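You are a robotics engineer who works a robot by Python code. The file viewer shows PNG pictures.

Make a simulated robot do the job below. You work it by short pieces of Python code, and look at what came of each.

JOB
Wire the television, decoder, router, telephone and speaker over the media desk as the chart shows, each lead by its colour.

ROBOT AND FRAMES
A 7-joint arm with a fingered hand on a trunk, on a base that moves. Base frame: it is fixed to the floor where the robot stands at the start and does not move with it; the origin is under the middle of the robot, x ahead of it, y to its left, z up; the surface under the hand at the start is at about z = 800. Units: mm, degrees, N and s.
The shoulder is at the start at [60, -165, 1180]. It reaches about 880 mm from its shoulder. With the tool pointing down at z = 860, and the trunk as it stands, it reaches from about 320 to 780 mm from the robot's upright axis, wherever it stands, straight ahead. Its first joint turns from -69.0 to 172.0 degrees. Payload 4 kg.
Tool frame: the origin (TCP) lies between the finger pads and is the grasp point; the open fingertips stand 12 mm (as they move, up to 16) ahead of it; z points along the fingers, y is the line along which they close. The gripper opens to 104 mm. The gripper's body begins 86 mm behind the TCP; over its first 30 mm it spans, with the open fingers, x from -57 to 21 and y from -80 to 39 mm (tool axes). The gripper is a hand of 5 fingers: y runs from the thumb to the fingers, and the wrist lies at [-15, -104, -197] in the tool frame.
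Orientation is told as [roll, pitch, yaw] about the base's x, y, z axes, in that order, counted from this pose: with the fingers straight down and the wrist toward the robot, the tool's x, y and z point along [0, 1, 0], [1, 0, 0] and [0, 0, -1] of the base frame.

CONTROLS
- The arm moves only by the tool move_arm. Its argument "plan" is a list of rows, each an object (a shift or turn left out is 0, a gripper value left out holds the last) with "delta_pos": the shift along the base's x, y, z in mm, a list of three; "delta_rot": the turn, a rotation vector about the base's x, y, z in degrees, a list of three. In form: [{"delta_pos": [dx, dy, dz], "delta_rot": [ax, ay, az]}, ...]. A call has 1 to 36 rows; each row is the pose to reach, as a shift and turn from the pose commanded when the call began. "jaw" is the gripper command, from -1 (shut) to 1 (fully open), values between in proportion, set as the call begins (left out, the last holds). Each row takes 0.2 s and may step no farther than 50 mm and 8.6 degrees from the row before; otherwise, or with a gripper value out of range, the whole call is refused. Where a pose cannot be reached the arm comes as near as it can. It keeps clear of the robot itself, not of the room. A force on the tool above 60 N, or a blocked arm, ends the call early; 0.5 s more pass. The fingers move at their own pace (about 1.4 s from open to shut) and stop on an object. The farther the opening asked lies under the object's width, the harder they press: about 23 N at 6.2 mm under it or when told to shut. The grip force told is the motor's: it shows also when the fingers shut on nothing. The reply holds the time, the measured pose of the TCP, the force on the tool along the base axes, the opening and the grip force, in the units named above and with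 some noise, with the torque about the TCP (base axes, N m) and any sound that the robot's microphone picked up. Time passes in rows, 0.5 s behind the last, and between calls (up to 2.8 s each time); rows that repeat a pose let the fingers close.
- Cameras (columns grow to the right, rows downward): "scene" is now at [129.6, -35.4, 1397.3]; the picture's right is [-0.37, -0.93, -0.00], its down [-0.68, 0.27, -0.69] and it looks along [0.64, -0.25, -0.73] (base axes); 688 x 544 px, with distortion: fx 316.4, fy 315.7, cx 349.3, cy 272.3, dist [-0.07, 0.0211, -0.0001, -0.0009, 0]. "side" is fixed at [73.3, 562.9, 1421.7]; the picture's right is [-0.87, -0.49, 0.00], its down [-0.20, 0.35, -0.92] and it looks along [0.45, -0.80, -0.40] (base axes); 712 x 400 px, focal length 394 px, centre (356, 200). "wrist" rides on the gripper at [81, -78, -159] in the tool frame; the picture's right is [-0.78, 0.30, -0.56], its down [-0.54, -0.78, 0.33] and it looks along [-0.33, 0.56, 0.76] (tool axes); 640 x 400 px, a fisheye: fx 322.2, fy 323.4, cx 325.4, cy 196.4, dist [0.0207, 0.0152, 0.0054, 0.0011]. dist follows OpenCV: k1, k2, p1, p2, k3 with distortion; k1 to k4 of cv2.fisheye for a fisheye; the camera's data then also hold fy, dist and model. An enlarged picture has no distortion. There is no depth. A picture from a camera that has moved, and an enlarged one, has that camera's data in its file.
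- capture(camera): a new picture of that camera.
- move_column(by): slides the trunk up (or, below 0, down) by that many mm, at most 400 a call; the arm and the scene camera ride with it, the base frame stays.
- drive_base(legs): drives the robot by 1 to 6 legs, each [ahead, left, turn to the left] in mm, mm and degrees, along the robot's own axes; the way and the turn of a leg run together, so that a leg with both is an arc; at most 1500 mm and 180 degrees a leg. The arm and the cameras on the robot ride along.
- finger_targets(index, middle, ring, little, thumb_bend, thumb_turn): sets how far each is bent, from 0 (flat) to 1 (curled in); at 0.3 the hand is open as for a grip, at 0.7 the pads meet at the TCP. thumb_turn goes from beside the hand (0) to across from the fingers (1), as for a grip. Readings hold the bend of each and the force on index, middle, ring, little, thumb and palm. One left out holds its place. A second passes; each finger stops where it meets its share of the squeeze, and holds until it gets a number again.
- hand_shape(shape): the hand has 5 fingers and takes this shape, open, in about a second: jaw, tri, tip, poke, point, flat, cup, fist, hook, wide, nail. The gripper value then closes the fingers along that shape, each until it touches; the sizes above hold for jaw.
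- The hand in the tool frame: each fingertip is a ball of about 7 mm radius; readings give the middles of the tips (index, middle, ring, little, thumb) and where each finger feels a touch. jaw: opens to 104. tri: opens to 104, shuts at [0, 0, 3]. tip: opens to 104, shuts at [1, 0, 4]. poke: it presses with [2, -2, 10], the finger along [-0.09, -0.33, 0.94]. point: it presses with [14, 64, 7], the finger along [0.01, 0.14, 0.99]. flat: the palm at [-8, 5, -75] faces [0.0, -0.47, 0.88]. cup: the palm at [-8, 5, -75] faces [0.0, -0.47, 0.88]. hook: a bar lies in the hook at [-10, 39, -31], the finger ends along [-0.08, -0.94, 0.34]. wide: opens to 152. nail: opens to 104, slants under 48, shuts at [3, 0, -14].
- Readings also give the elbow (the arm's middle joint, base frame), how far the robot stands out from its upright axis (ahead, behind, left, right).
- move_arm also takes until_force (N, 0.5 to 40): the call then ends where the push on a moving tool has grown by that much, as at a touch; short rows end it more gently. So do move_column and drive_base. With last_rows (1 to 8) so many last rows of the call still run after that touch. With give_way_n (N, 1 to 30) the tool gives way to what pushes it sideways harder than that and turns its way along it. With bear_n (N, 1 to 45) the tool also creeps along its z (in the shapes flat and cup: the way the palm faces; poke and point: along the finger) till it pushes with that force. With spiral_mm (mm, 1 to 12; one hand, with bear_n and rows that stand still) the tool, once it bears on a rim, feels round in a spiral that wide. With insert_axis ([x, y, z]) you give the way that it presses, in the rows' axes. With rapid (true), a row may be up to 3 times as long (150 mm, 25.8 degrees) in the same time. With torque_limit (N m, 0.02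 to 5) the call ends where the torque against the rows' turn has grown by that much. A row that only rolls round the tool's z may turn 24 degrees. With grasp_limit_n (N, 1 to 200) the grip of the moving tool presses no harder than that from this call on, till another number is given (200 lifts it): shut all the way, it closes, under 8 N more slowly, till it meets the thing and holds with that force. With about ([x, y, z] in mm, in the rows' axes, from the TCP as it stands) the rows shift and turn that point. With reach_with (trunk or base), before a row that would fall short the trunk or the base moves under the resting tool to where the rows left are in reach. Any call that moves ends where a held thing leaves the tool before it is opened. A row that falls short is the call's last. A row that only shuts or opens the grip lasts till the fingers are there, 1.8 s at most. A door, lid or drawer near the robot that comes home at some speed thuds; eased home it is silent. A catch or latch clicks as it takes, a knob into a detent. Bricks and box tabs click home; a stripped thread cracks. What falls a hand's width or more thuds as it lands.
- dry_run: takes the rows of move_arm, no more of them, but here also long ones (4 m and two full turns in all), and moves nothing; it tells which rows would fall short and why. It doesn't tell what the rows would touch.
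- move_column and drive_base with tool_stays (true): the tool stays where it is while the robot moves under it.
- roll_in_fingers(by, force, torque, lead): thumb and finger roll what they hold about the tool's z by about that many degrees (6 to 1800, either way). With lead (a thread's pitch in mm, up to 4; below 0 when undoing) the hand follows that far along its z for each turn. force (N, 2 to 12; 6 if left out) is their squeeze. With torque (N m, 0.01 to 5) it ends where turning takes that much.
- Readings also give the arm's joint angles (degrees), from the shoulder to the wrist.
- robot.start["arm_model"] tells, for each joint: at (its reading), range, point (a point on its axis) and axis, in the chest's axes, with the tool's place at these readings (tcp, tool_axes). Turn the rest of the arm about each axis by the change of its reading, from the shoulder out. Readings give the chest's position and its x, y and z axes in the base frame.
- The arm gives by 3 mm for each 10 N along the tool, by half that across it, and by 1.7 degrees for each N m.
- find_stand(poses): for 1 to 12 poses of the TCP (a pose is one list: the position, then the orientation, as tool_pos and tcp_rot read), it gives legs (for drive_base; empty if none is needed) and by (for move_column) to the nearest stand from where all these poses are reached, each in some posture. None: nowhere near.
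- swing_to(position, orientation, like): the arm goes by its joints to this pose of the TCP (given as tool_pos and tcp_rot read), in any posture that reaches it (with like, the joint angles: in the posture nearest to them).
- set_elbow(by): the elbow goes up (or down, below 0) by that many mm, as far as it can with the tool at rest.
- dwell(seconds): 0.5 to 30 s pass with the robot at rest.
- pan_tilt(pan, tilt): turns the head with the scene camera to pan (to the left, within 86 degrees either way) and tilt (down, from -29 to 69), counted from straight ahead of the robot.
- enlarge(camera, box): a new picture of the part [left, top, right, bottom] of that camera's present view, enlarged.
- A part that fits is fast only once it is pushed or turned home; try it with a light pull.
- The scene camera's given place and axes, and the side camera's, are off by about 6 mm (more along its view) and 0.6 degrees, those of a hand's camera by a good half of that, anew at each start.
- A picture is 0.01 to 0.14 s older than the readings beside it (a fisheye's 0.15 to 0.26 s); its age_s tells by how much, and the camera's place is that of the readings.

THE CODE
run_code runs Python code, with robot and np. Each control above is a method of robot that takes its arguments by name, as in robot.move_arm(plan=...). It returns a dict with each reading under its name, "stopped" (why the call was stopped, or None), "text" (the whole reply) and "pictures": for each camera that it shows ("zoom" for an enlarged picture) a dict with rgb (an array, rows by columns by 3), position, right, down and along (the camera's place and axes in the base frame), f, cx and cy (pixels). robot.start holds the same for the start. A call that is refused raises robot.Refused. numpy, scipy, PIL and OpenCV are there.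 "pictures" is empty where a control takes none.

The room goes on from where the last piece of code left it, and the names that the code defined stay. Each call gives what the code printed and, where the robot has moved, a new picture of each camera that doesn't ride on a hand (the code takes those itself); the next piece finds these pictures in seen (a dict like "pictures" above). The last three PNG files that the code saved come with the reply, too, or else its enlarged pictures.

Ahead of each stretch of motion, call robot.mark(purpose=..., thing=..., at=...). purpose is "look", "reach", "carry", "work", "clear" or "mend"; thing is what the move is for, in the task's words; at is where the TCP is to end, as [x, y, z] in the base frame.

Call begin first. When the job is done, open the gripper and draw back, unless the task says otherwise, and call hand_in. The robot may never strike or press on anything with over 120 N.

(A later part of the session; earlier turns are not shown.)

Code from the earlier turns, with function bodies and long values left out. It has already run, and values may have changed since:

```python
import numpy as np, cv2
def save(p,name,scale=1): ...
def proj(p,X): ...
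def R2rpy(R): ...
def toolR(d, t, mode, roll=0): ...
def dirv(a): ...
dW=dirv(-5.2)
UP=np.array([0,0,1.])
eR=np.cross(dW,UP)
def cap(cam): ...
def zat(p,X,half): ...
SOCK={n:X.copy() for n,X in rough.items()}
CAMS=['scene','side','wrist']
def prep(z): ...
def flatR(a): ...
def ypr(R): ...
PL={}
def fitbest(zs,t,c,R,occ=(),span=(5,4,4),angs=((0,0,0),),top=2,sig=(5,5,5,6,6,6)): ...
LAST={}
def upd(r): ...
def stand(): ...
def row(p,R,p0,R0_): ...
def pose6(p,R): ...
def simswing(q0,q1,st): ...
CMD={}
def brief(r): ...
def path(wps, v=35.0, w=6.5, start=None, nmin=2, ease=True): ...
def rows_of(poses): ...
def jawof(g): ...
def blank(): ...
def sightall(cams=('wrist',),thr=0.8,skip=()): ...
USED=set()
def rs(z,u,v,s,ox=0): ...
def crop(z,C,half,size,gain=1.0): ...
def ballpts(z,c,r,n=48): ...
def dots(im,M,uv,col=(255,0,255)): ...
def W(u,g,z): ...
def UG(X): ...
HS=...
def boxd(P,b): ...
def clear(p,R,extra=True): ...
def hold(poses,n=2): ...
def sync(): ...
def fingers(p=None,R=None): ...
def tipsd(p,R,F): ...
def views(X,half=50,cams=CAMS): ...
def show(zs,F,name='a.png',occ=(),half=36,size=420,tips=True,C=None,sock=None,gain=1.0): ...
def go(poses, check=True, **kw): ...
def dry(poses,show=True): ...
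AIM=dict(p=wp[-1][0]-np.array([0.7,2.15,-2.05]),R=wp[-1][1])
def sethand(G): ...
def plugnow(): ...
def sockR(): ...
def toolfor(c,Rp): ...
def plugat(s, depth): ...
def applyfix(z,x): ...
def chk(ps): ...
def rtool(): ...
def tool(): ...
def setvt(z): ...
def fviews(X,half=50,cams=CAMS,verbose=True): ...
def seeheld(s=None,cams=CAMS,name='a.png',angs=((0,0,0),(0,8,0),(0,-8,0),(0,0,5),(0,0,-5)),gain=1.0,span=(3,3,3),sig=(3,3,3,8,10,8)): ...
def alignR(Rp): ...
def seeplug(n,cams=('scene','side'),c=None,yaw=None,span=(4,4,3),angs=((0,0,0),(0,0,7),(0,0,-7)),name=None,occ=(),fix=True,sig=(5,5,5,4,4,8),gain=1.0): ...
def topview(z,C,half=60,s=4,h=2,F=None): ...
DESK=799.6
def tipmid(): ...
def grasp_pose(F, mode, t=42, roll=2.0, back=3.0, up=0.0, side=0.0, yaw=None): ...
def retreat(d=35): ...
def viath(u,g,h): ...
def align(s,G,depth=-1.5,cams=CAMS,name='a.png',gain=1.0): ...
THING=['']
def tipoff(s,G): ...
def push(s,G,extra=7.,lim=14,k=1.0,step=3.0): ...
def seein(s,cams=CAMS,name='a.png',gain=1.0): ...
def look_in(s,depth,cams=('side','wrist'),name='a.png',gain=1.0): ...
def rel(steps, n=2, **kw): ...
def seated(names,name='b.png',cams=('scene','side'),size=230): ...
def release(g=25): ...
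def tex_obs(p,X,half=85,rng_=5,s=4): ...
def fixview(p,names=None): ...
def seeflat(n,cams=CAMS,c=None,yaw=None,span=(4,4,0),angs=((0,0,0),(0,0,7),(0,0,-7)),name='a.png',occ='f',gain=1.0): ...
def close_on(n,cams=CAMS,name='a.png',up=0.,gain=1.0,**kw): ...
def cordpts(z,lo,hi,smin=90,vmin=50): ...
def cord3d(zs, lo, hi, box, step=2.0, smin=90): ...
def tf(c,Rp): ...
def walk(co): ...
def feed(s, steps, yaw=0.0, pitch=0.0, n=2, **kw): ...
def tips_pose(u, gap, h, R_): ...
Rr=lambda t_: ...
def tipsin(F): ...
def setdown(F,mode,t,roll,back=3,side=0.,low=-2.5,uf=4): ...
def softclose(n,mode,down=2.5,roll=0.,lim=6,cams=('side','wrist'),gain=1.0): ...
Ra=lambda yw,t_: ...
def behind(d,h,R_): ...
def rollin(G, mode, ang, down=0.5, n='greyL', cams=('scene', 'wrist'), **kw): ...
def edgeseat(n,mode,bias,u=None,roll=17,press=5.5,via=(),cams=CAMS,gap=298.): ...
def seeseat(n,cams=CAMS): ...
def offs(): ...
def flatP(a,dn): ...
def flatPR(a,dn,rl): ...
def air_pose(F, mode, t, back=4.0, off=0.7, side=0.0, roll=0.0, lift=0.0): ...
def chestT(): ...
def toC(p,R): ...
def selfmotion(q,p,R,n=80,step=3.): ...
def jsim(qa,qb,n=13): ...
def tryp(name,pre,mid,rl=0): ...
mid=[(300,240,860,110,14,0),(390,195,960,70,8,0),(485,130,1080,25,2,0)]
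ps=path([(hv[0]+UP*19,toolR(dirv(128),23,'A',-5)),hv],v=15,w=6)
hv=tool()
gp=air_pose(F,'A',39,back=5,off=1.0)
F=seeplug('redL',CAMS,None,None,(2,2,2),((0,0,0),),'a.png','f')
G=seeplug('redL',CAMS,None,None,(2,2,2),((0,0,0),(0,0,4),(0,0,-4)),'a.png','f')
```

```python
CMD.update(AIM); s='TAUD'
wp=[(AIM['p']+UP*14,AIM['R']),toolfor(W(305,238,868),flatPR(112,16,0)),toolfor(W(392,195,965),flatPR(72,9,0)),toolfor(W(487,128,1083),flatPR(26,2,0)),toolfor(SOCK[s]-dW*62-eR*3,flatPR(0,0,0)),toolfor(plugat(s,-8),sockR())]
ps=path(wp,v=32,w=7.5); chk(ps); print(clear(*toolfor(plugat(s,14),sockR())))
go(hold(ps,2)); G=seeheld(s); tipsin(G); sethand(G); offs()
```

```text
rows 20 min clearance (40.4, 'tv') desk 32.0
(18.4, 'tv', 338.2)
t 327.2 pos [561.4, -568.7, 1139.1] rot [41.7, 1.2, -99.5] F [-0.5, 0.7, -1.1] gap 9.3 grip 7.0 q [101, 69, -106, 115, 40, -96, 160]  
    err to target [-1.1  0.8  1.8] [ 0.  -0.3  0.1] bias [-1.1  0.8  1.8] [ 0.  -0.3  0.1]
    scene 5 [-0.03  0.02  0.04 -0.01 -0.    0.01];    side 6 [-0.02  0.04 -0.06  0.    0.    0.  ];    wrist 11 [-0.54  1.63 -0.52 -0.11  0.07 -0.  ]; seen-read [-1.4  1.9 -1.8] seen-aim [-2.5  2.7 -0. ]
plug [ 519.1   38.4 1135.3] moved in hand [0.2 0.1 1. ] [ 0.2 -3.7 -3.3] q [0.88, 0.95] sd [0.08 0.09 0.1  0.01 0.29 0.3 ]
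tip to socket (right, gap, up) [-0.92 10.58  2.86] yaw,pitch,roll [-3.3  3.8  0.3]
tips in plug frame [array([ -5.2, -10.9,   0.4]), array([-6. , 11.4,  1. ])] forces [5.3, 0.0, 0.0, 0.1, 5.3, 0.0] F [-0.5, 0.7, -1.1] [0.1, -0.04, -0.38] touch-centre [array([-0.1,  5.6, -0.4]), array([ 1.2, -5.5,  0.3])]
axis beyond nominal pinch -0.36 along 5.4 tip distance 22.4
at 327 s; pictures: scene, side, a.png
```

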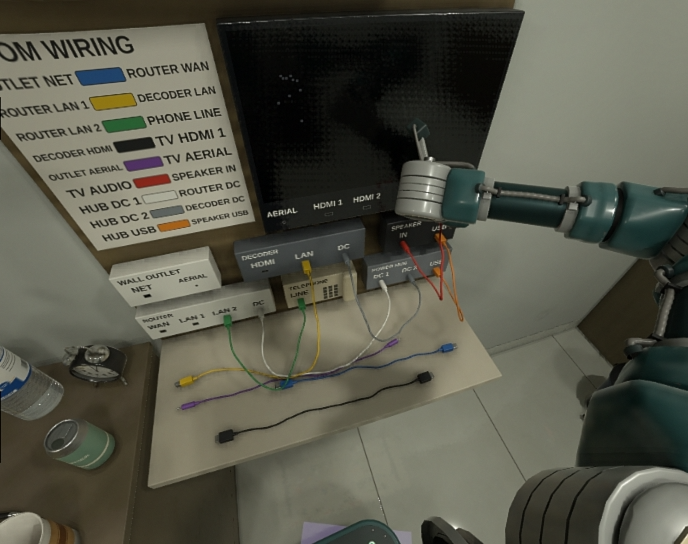

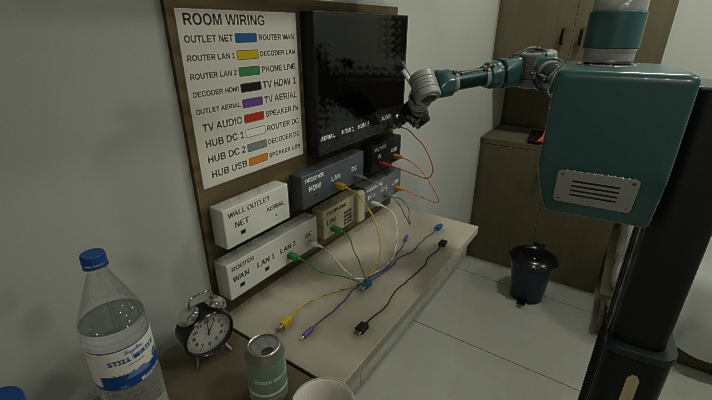

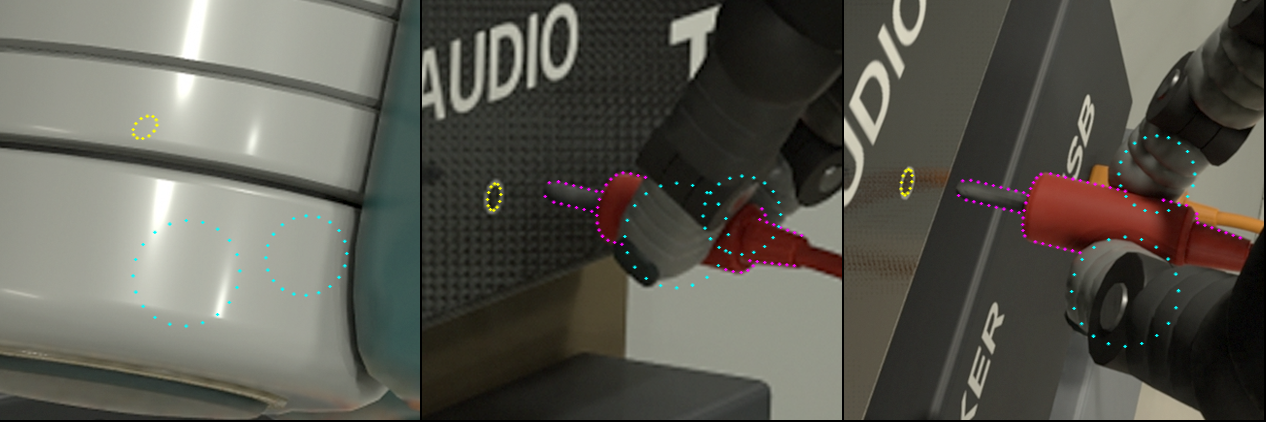

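```python
sethand(G); Rs=alignR(G['R']); tg=toolfor(plugat(s,-2),Rs); print(clear(*toolfor(plugat(s,14),Rs)))
robot.mark(purpose='work',thing='red lead, plug into TV AUDIO',at=toolfor(plugat(s,14),Rs)[0].round().tolist())
sync(); go(hold(path([tg],v=5,w=2.5),2))
G=seeheld(s,cams=('side','wrist'),angs=((0,0,0),(0,3,0),(0,-3,0)),span=(2,2,2),sig=(1,1,1,2,2,2)); tipsin(G)
```

```text
(19.4, 'tv', 338.1)
t 328.6 pos [569.3, -571.6, 1138.0] rot [37.5, 0.7, -96.3] F [0.3, 0.2, -0.4] gap 9.3 grip 7.0 q [102, 68, -106, 112, 43, -93, 153]  
    err to target [ 1.  -1.1  1.2] [-0.1  0.2  0. ] bias [-1.5  1.6  1.2] [-0.2  0.2  0. ]
    side 5 [-0.    0.02 -0.04 -0.    0.    0.01];    wrist 7 [-0.12  0.3  -1.1  -0.02  0.01 -0.02]; seen-read [-0.9  0.8 -1.4] seen-aim [-2.4  2.4 -0.3]
plug [ 521.8   29.8 1134.1] moved in hand [0.1 0.1 0.2] [ 0.  -0.5 -0.1] q [0.77, 0.94] sd [0.11 0.09 0.1  0.01 0.29 0.32]
tip to socket (right, gap, up) [0.25 1.82 0.02] yaw,pitch,roll [-0.1  0.3 -0.2]
tips in plug frame [array([ -4.8, -10. ,  -0.5]), array([-6.1, 11.3,  0.9])] forces [5.3, 0.1, 0.0, 0.0, 5.3, 0.0] F [0.3, 0.2, -0.4] [-0.12, 0.1, -0.34] touch-centre [array([-0.8,  3.8,  0.2]), array([ 1.2, -4.4,  0.6])]
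at 329 s; pictures: scene, side, a.png
```

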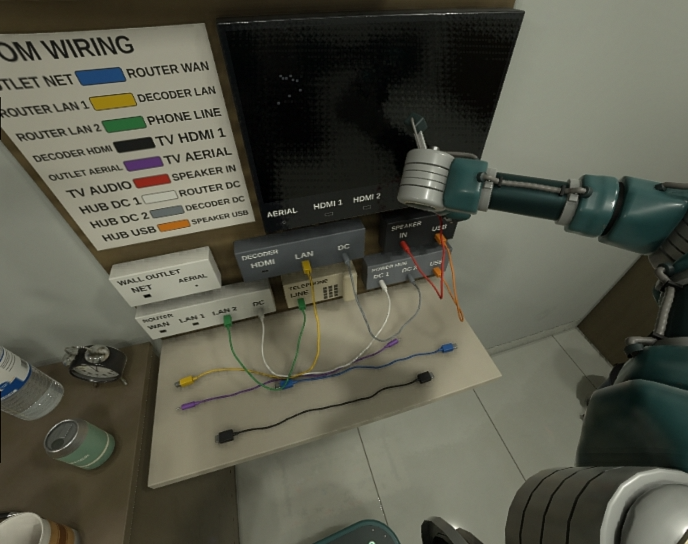

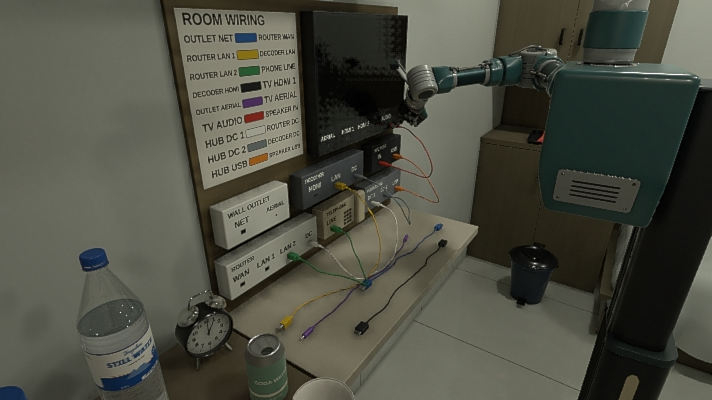

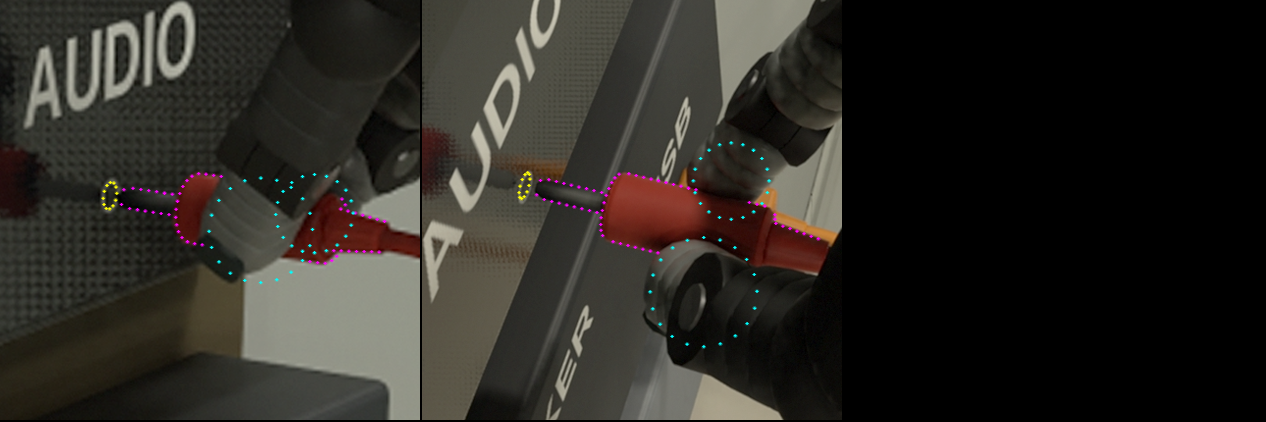

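```python
r=feed(s,[(2.3,-0.2,-0.1),(5,-0.2,-0.1),(7.5,-0.2,-0.1)],n=0)
if abs(np.array(r['contact_force'])@dW)<6:
    r=feed(s,[(3,0,0),(6.5,0,-0.1),(9.5,0,-0.2),(12,0,-0.2),(13.5,0,-0.2)],yaw=-1.5,n=2,grasp_limit_n=20)
look_in(s,12); print(LAST['touch'])
```

```text
t 329.5 pos [576.5, -572.9, 1138.7] rot [37.5, 0.7, -96.3] F [-2.5, -0.2, -0.3] gap 9.3 grip 7.1 q [102, 68, -106, 110, 43, -93, 153]  
    err to target [-1.8  0.7  2. ] [-0.2  0.2  0. ] bias [-1.8  0.7  2. ] [-0.2  0.2  0. ]
F(in,right,up) [-2.5  0.4 -0.3] [5.5, 0.0, 0.0, 0.0, 5.5, 0.0] [1.1, 10.0, 4.4] [0.3, -11.3, 2.3]
t 331.3 pos [585.6, -573.3, 1138.7] rot [37.3, 0.7, -98.0] F [-9.5, -0.6, 1.5] gap 8.2 grip 20.3 q [101, 65, -105, 107, 44, -93, 153]  
    heard snap
    err to target [-6.2  0.7  2.2] [-0.2  0.4 -0.2] bias [-6.2  0.7  2.2] [-0.2  0.4 -0.2]
F(in,right,up) [-9.6  1.   1.6] [19.1, 0.0, 0.1, 0.0, 18.1, 0.0] [1.0, 9.4, 3.4] [-1.7, -10.4, 2.1]
    side 5 [-0.01  0.02 -0.04 -0.    0.    0.01];    wrist 1 [ 0.6   1.34 -0.2  -0.03  0.01 -0.01]; seen-read [ 0.7  0.2 -3.8] seen-aim [-5.4  0.9 -1.6]
tip [ -0.3 -13.2   0.4] ypr [ 0.1  1.4 -0. ] [0.98, 0.75] pinch [-3.6 -0.7 -1.4]
[[0.8, 5.5, 4.6], None, None, None, [-1.7, -6.1, 2.6]]
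at 331 s; pictures: scene, side, a.png
```

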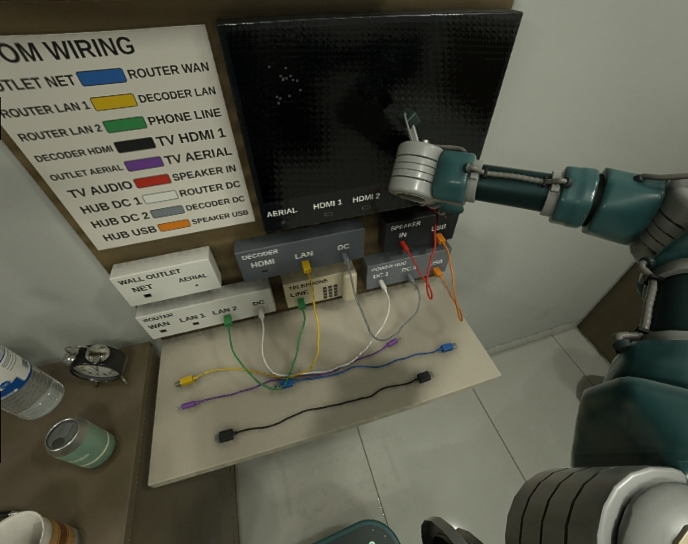

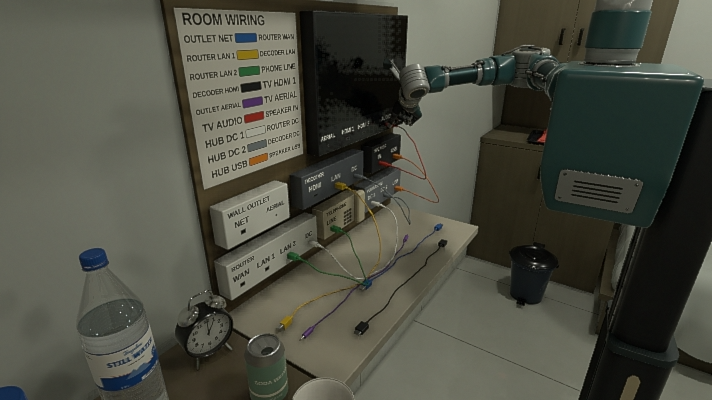

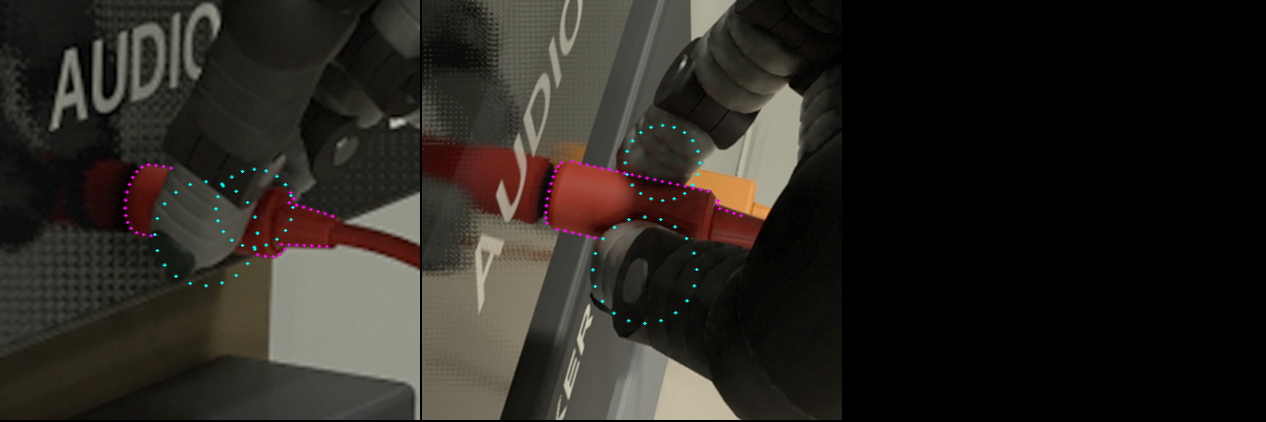

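```python
r=feed(s,[(1.3,0,0),(1.3,0,0),(-3,0,0),(-6.5,0,0),(-8.7,0,0)],n=2)
look_in(s,14)
p=cap('scene'); x,ns=fixview(p); ims=[]
for C in (W(10,130,DESK),W(270,160,DESK)):
    ims.append(topview(applyfix(zat(p,C,170),x),C,130,3))
save(np.hstack(ims),'b.png')
```

```text
t 332.8 pos [584.6, -572.6, 1137.8] rot [37.5, 0.7, -97.6] F [5.7, -1.5, -0.3] gap 8.1 grip 20.3 q [101, 66, -105, 109, 43, -94, 154]  
    err to target [1.5 0.6 1.3] [-0.2  0.2  0.2] bias [1.5 0.6 1.3] [-0.2  0.2  0.2]
F(in,right,up) [4.5 1.  0.9] [19.0, 0.1, 0.1, 0.0, 17.1, 0.1] [1.7, 8.5, 2.9] [2.2, -9.9, 2.2]
    side 5 [-0.01  0.02 -0.04 -0.    0.    0.01];    wrist 4 [ 0.56  1.76 -0.24 -0.04  0.01  0.  ]; seen-read [-0.6  1.6 -1.7] seen-aim [ 0.9  2.3 -0.4]
tip [ -0.2 -14.2   0.4] ypr [-1.2  1.4 -0. ] [0.9, 1.0] pinch [-5.4  0.6  1.5]
at 333 s; pictures: scene, side, a.png, b.png
```

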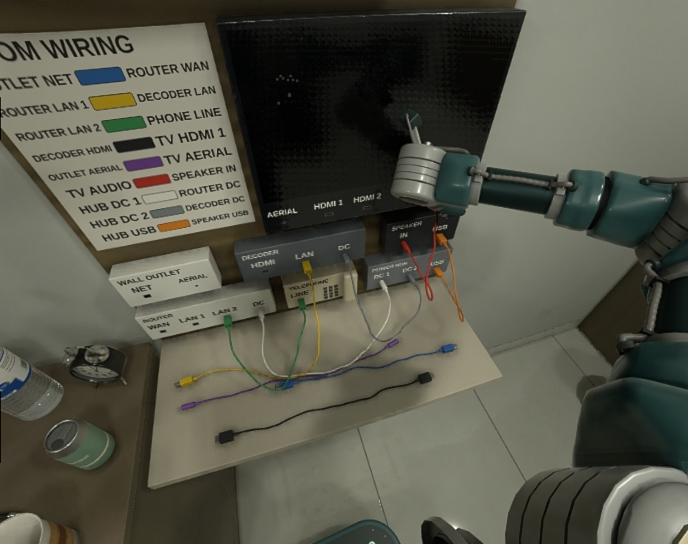

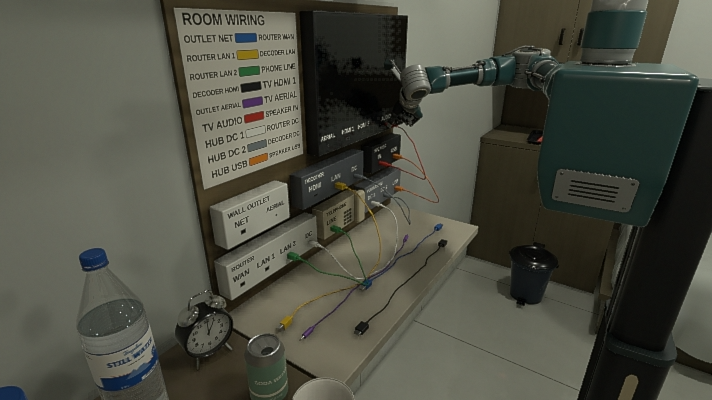

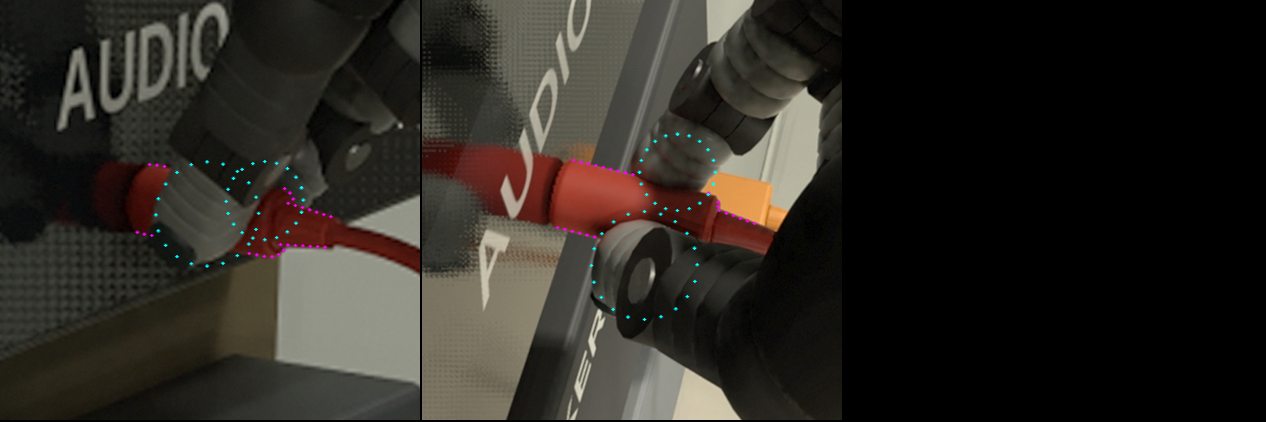

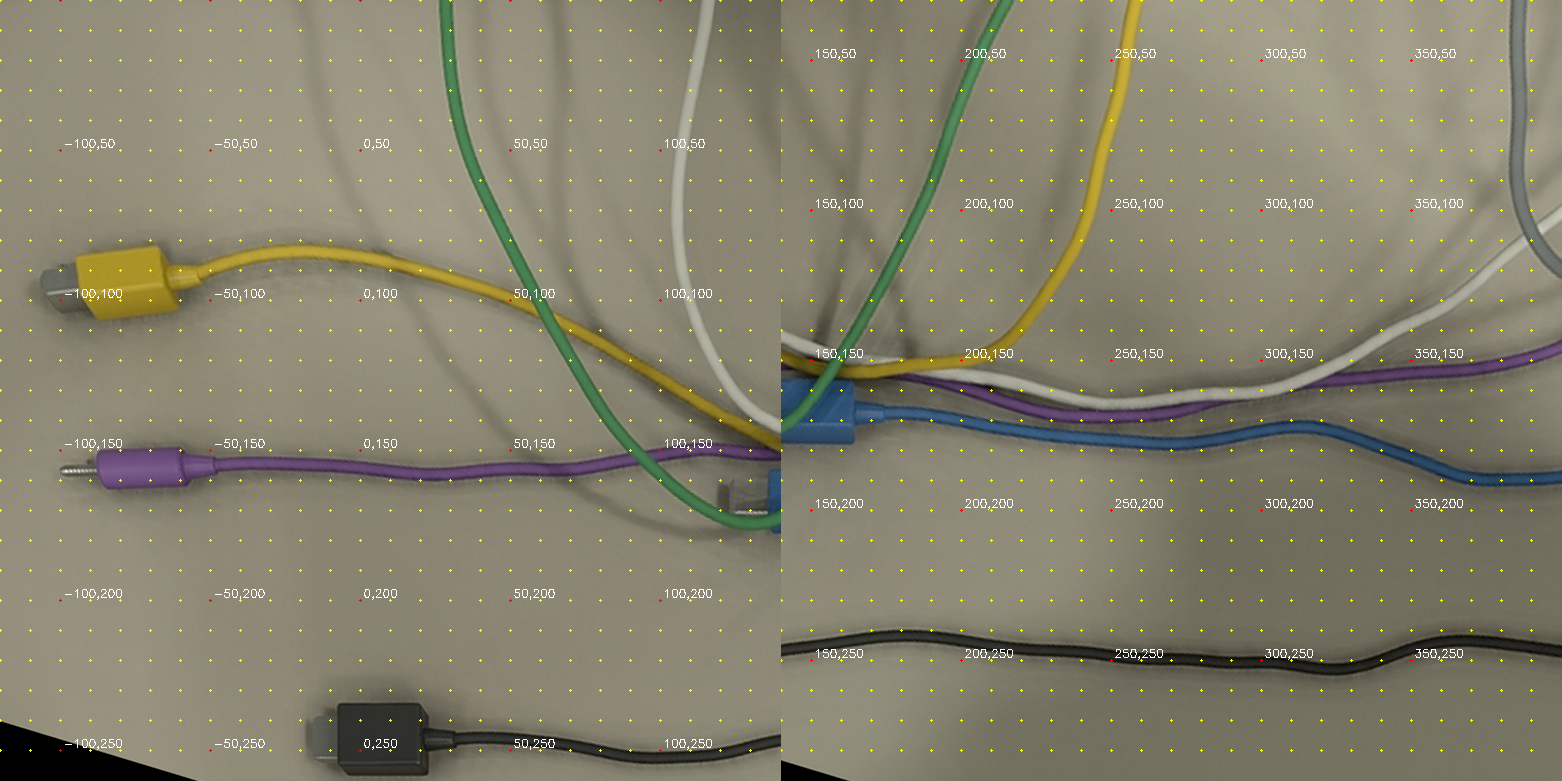

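```python
USED.add('TAUD')
robot.mark(purpose='clear',thing='red lead, plug in TV AUDIO',at=W(515,165,1195).round().tolist())
CMD.update(AIM); go([(AIM['p']+dW*2.0,AIM['R'])]*2,jaw=jawof(25),check=False,grasp_limit_n=200)
ps=path([retreat(42),(W(515,165,1195),toolR(dirv(12),36,'A'))]); chk(ps); go(ps)
THING[0]='yellow lead, plug'
F=seeflat('yellowL',cams=('scene','side'),c=W(-76,96,806),yaw=92,occ=(),name='c.png')
robot.mark(purpose='reach',thing='yellow lead, free plug',at=grasp_pose(F,'A',t=42,back=4)[0].round().tolist())
r=robot.drive_base(legs=[[0,175,0]]); brief(r); print(r['robot x, y, heading'],r['chest position'])
p_,R_=rtool(); AIM.update(p=p_,R=R_); CMD.update(AIM); print(UG(p_).round())
```

```text
t 333.7 pos [583.8, -573.2, 1136.1] rot [37.2, 0.7, -97.6] F [-0.4, -0.1, -0.5] gap 16.4 grip 0.1 q [101, 66, -105, 108, 43, -94, 153]  
    err to target [-1.3  0.2 -0.4] [-0.2  0.5  0.2] bias [-1.3  0.2 -0.4] [-0.2  0.5  0.2]
rows 7 min clearance (17.3, 'plugTAUD') desk 351.0
t 335.7 pos [441.3, -552.6, 1195.5] rot [36.0, 0.0, -77.8] F [0.0, -0.2, 0.1] gap 26.5 grip 0.0 q [112, 94, -98, 138, 49, -93, 130]  
    err to target [-0.9  0.9  0.5] [-0.  -0.   0.2] bias [-0.9  0.9  0.5] [ 0.  -0.   0.2]
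    scene 6 [ 0.16  0.04 -0.21 -0.02  0.    0.02];    side 6 [-0.    0.01 -0.01 -0.    0.    0.  ]; seen-read [0. 0. 0.] seen-aim [-0.9  0.9  0.5]
yellowL u,gap,z [-75.9  97.1 806.5] ypr [90.7 -0.9 -0.6] desk 799.6 [0.6, 0.46] sd [0.08 0.08 0.1  0.87 0.53 0.39]
t 337.0 pos [441.4, -370.6, 1197.5] rot [35.9, 0.1, -77.7] F [-0.2, 0.4, 0.0] gap 26.5 grip 0.0 q [112, 94, -98, 138, 49, -92, 129]  
[-0.9, 0.7, -0.0] [2.0, 3.3, 1294.4]
[ 333.  181. 1198.]
at 337 s; pictures: scene, side, c.png
```

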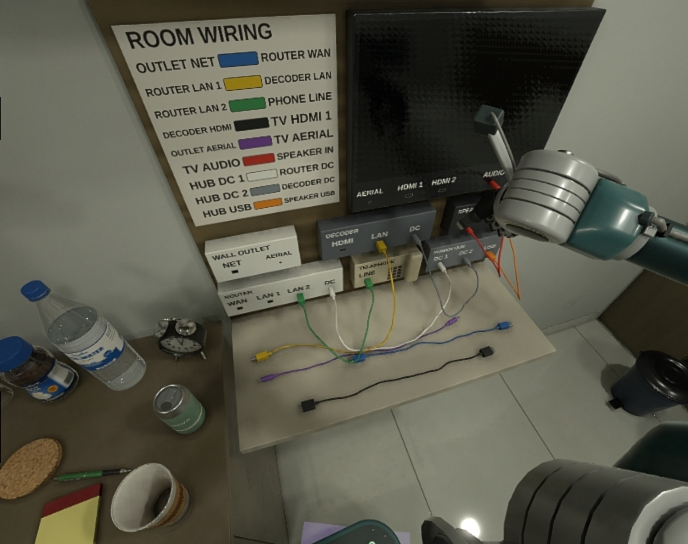

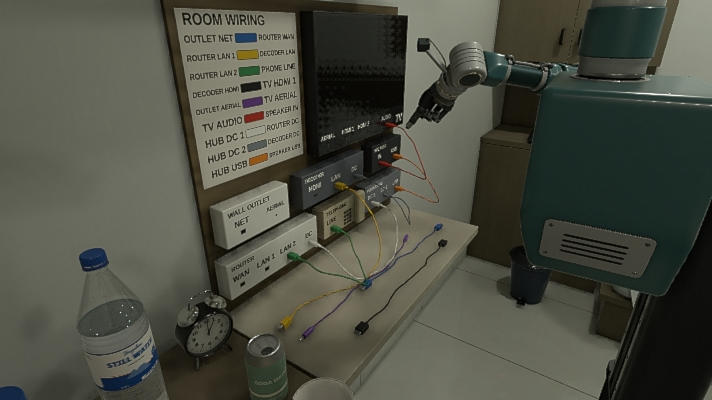

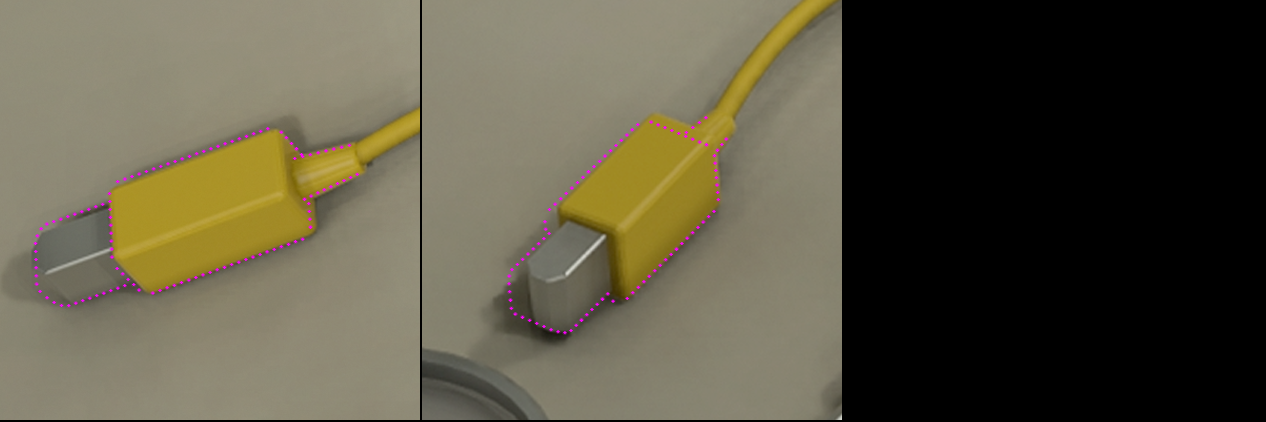

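```python
ims=[]
for C,h in ((W(-80,97,807),24),(W(558,194,806),24),(SOCK['LAN1'],14)):
    zs=fviews(C,h,('scene','side'),verbose=False)
    for z in zs:
        im=z['rgb']; q=np.ravel(proj(z,C)); d=np.linalg.norm(C-np.array(z['position'])); w=int(z['f']*h*1.15/d)
        x0,y0=int(q[0]),int(q[1]); im=np.pad(im,((w,w),(w,w),(0,0)))[y0:y0+2*w,x0:x0+2*w]
        ims.append(cv2.resize((255*(im/255.)**0.7).astype(np.uint8),(520,520),interpolation=cv2.INTER_CUBIC))
save(np.vstack([np.hstack(ims[0::2]),np.hstack(ims[1::2])]),'b.png')
```

```text
at 337 s; pictures: b.png
```

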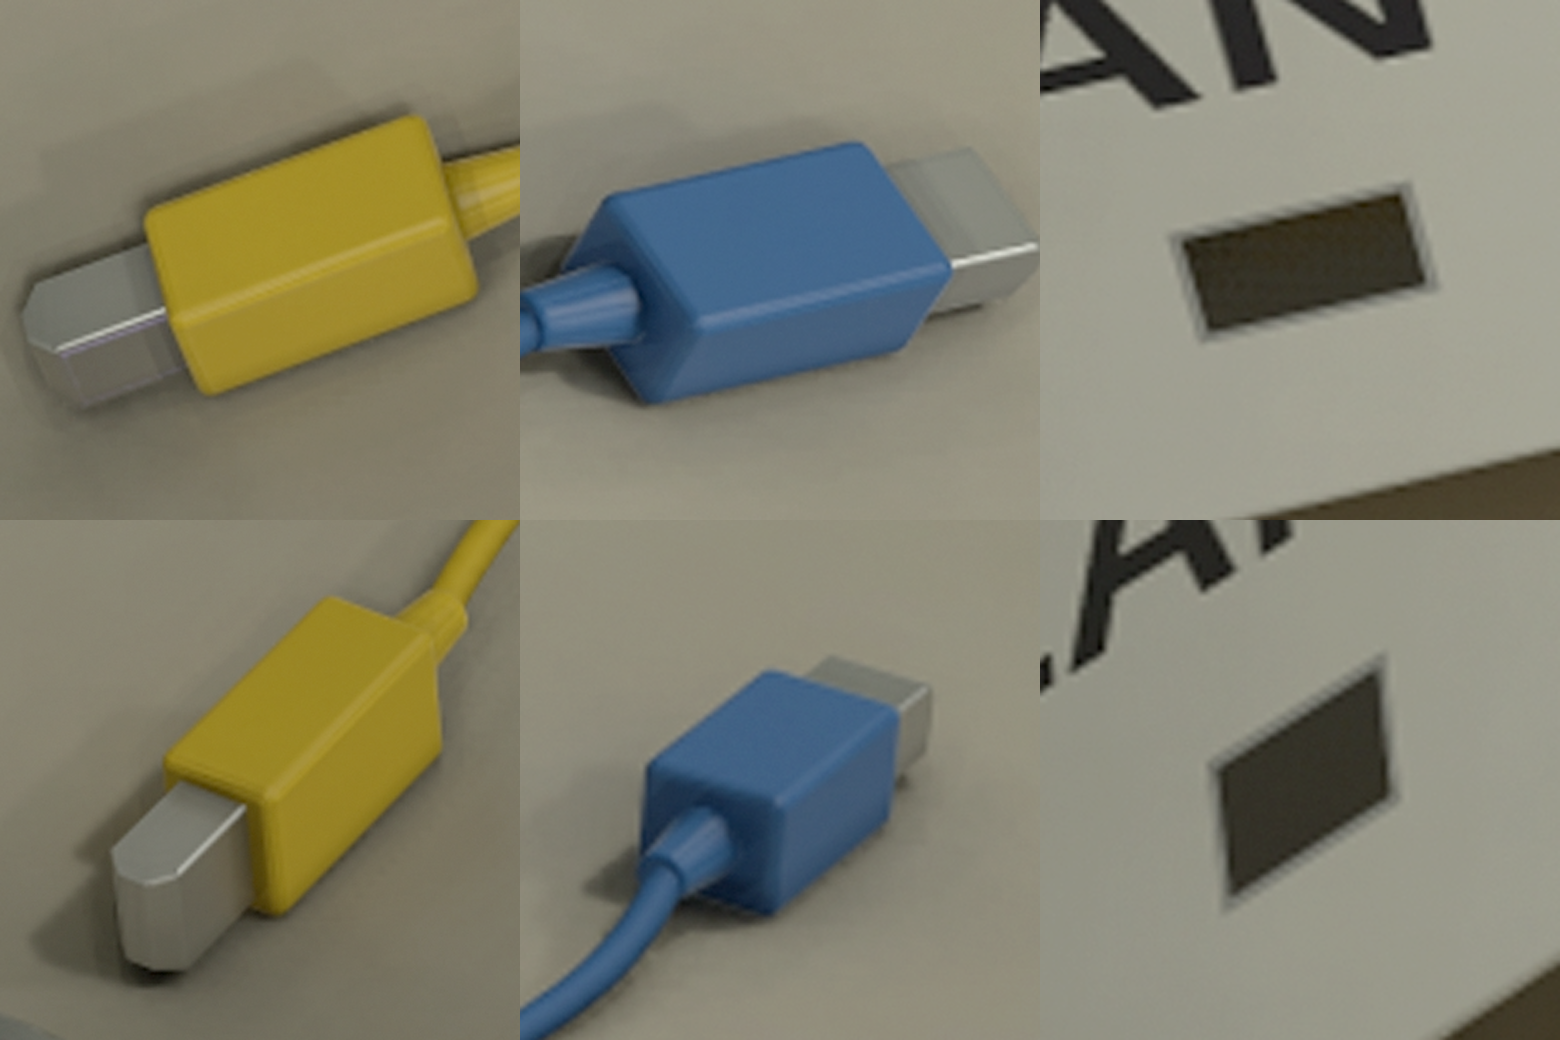

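```python
PL['yellowL']['R']=flatPR(91,0,-90)
F=seeplug('yellowL',('scene','side'),W(-76,97,807.5),None,(3,3,1),((0,0,0),(0,0,4),(0,4,0),(0,-4,0)),'a.png',(),sig=(5,5,1,3,3,6))
print(F['R'].round(2))
zs=fviews(W(80,100,850),130,('scene','side'))
g=cord3d(zs,55,80,((30,140),(30,200),(800,900)),step=2,smin=80)
GRN=np.array([np.median(g[(g[:,1]>=a)&(g[:,1]<a+10)],0) for a in range(40,180,10) if ((g[:,1]>=a)&(g[:,1]<a+10)).any()]); print(GRN)
def cordclear(p_,R_,P):
    H=UG(p_+HS[:,:3]@R_.T); d=np.linalg.norm(H[:,None]-P[None],axis=2)-HS[:,3:4]-2; i,j=np.unravel_index(d.argmin(),d.shape); return round(d.min(),1),int(i),P[j].round().tolist()
s='LAN1'; CMD.update(AIM)
for t_ in (44,48):
    Ff=dict(F); Ff['R']=flatR(np.degrees(np.arctan2(F['R'][1,0],F['R'][0,0])))
    gp=grasp_pose(Ff,'A',t=t_,back=4,up=0); Hc=gp[1].T@(F['c']-gp[0]); HR=gp[1].T@F['R']
    ins=tf(SOCK[s]-dW*14,sockR()); print(t_,R2rpy(ins[1]).round(),clear(*ins),cordclear(*ins,GRN),'grasp',clear(*gp),cordclear(*gp,GRN))
hv=grasp_pose(Ff,'A',t=48,back=4,up=13)
wps=[(W(180,230,1100),toolR(dirv(45),35,'A')),(W(-30,170,940),toolR(dirv(80),38,'A')),(hv[0]+UP*25-eR*5,hv[1]),hv]
ps=path(wps,v=40); chk(ps); print(min(cordclear(*a,GRN)[0] for a in ps))
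far=path([tf(W(-76,97,825),F['R']),tf(W(-65,95,865),flatPR(60,0,-62)),tf(W(-42,80,886),flatPR(25,0,-28)),tf(SOCK[s]-dW*50,sockR()),tf(SOCK[s]-dW*14,sockR())],v=30,w=7.5,start=hv)
print(len(ps),len(far),min(clear(*a)[0] for a in far),[cordclear(*a,GRN)[0] for a in far])
print(robot.dry_run(plan=rows_of(ps[1::2]+[hv]+far))['text'])
```

```text
scene 6 [ 0.45 -0.1   0.24  0.02  0.11  0.04];    side 6 [ 0.02  0.01  0.03 -0.   -0.    0.  ]; seen-read [0. 0. 0.] seen-aim [0. 0. 0.]
yellowL u,gap,z [-75.2  97.9 807.4] ypr [ 92.8   1.5 -88.3] desk 800.6 [0.95, 0.86] sd [0.07 0.13 0.09 0.64 0.3  0.45]
[[-0.05  0.01 -1.  ]
 [ 1.    0.03 -0.05]
 [ 0.03 -1.   -0.01]]
    scene 6 [ 0.45 -0.1   0.24  0.02  0.11  0.04];    side 6 [ 0.02  0.01  0.02 -0.   -0.    0.  ]; seen-read [0. 0. 0.] seen-aim [0. 0. 0.]
[[ 48.  44. 890.]
 [ 49.  54. 888.]
 [ 50.  64. 886.]
 [ 49.  74. 883.]
 [ 50.  84. 880.]
 [ 52.  94. 874.]
 [ 56. 104. 872.]
 [ 60. 114. 870.]
 [ 66. 124. 868.]
 [ 70. 134. 868.]
 [ 76. 144. 866.]
 [ 82. 154. 862.]
 [ 88. 164. 858.]
 [100. 174. 849.]]
44 [-137.   89.   86.] (18.6, 'router', 45.5) (np.float64(-5.4), 7, [50.0, 84.0, 880.0]) grasp (40.3, 'plugLAN2', 10.4) (np.float64(2.2), 23, [60.0, 114.0, 870.0])
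48 [-133.   89.   86.] (19.3, 'router', 45.5) (np.float64(-7.9), 7, [50.0, 84.0, 880.0]) grasp (42.3, 'plugLAN2', 6.0) (np.float64(-6.8), 23, [66.0, 124.0, 868.0])
rows 18 min clearance (23.9, 'plugLAN2') desk 19.0
3.6
18 21 19.3 [np.float64(1.0), np.float64(2.5), np.float64(7.5), np.float64(4.2), np.float64(2.7), np.float64(5.1), np.float64(7.9), np.float64(11.1), np.float64(12.8), np.float64(11.2), np.float64(10.5), np.float64(6.5), np.float64(2.7), np.float64(1.0), np.float64(-1.2), np.float64(-2.1), np.float64(-1.3), np.float64(1.4), np.float64(-0.2), np.float64(-2.4), np.float64(-7.9)]
would fall short: row 1, 2, 3, 4, 5, 6, 7 (row 1: joint 4 at its end (1 is at the shoulder); short by 6.0 mm and 1.0 degrees; another posture of the arm reaches the last pose; with reach_with the robot looks for a place from which the rows are in reach)
fingertips at the last pose, as now bent (base frame): [[635.0, -27.0, 867.0], [589.0, -53.0, 891.0], [573.0, -45.0, 894.0], [561.0, -41.0, 895.0], [634.0, -29.0, 907.0]]
at 337 s; pictures: scene, side, a.png
```

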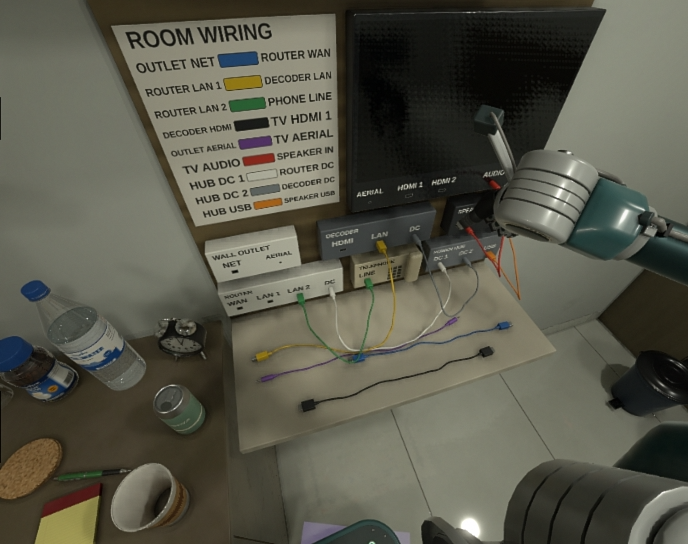

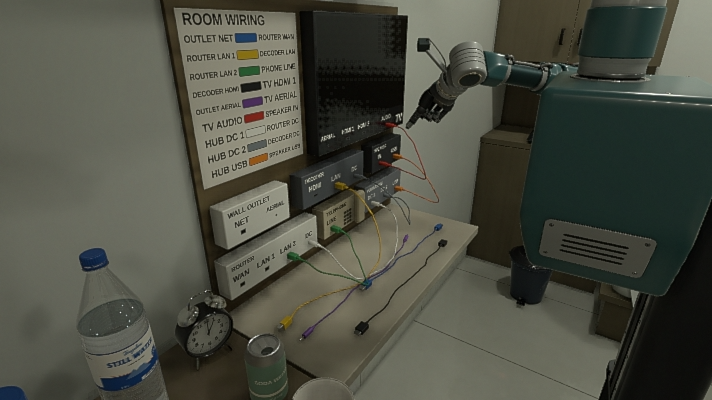

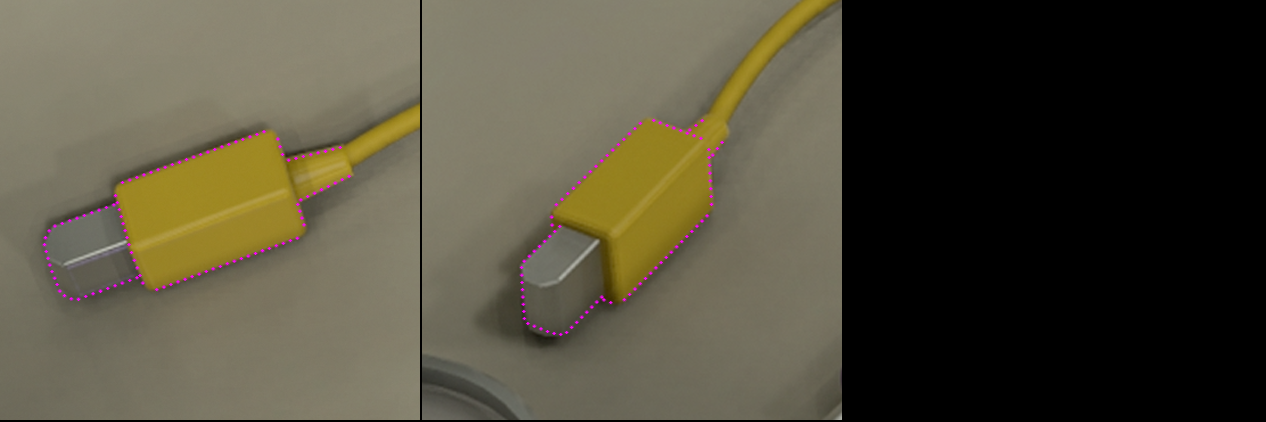

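```python
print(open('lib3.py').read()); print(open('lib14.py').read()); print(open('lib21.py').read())
import inspect
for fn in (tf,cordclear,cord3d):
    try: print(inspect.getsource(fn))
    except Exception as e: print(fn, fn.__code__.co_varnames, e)
sc=cap('scene'); sd=cap('side')
save(zat(sc,W(60,130,830),260),'a.png'); save(zat(sd,W(230,130,900),420),'b.png'); save(zat(sc,W(450,150,830),260),'c.png')
print(LAST['text'])
```

```text
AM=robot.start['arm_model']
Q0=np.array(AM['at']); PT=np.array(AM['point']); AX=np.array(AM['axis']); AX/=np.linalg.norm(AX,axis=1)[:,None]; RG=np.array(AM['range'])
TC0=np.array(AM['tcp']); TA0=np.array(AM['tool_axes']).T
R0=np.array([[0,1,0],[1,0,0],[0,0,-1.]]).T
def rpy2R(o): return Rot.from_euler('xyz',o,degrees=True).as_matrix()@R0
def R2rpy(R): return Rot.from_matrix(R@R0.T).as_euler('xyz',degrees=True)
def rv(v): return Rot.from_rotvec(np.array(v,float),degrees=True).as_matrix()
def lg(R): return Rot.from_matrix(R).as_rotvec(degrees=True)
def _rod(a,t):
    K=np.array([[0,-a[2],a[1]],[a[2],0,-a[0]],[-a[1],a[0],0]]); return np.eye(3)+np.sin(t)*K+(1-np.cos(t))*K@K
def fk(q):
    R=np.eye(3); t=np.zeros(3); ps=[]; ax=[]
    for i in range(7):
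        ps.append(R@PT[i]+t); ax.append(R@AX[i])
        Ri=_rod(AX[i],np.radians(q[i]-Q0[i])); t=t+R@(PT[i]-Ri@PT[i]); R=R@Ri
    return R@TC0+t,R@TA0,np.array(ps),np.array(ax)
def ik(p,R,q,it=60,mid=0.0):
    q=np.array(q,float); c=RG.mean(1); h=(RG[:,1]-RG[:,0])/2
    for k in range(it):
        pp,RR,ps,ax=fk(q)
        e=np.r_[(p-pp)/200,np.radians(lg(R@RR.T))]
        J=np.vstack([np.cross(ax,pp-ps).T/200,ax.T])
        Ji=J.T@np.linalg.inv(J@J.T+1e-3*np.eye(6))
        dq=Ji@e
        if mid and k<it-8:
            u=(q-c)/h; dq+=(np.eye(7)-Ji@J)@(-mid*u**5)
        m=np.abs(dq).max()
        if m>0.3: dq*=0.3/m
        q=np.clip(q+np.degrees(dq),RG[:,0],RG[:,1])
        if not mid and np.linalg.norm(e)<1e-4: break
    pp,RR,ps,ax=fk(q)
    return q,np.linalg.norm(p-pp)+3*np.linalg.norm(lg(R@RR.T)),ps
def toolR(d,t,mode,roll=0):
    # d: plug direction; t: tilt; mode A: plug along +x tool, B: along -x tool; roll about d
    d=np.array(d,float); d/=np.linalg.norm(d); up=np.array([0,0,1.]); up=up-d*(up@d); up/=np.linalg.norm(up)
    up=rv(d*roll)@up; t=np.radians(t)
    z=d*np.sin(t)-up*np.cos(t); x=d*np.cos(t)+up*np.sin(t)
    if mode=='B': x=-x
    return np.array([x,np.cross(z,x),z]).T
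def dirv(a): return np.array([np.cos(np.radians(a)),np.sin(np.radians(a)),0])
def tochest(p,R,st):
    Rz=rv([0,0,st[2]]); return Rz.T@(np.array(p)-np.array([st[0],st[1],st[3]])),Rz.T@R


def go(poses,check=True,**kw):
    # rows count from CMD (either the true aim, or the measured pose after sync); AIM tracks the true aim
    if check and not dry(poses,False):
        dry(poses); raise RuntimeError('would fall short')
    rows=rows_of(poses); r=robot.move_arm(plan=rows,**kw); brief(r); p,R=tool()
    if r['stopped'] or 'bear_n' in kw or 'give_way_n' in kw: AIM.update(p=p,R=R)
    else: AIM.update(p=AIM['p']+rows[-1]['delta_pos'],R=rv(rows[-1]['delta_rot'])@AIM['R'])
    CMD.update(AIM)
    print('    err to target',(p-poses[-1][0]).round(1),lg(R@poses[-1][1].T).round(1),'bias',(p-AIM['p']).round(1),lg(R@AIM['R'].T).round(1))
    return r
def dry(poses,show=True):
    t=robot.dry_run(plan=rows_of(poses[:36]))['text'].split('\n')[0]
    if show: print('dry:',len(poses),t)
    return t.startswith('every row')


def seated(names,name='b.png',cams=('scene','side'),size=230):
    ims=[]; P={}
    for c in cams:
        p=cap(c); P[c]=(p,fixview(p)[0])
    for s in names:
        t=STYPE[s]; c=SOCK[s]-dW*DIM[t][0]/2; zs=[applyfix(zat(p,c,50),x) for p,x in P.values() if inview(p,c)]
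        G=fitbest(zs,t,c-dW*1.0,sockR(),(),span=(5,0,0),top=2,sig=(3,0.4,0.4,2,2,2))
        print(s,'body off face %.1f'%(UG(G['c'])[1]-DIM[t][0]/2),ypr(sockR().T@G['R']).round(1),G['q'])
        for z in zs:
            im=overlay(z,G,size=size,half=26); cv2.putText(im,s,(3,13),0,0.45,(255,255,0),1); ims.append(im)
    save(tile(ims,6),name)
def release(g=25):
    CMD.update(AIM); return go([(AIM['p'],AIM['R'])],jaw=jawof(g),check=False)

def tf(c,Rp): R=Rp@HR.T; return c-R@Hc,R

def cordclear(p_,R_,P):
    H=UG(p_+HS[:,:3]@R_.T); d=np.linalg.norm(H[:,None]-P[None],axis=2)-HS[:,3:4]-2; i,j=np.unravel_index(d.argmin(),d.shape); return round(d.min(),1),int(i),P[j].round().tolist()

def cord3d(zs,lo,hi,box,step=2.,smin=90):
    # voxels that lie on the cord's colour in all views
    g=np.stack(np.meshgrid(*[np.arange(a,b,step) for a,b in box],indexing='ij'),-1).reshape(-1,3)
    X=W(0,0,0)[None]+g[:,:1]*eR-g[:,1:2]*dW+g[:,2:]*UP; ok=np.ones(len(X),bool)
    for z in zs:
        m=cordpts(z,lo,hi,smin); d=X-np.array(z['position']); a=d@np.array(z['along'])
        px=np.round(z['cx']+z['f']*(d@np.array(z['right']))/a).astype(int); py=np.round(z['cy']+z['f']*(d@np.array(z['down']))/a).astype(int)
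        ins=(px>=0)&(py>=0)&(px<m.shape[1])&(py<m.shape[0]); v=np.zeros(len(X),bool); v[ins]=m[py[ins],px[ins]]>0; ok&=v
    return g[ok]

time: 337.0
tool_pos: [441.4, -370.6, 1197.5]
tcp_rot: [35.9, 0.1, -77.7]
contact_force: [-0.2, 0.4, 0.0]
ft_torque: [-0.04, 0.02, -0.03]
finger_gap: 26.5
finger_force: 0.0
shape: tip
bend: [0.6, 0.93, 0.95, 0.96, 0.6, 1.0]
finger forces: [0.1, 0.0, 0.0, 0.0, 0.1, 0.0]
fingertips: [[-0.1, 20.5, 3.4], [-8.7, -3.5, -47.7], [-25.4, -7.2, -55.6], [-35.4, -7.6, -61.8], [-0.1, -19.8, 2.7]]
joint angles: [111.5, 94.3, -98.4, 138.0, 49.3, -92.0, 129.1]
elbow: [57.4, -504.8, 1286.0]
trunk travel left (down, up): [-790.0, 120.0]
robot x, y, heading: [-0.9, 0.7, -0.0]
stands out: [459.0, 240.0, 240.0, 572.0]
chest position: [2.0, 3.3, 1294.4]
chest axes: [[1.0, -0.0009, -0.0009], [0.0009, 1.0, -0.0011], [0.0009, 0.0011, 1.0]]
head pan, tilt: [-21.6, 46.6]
at 337 s; pictures: a.png, b.png, c.png
```

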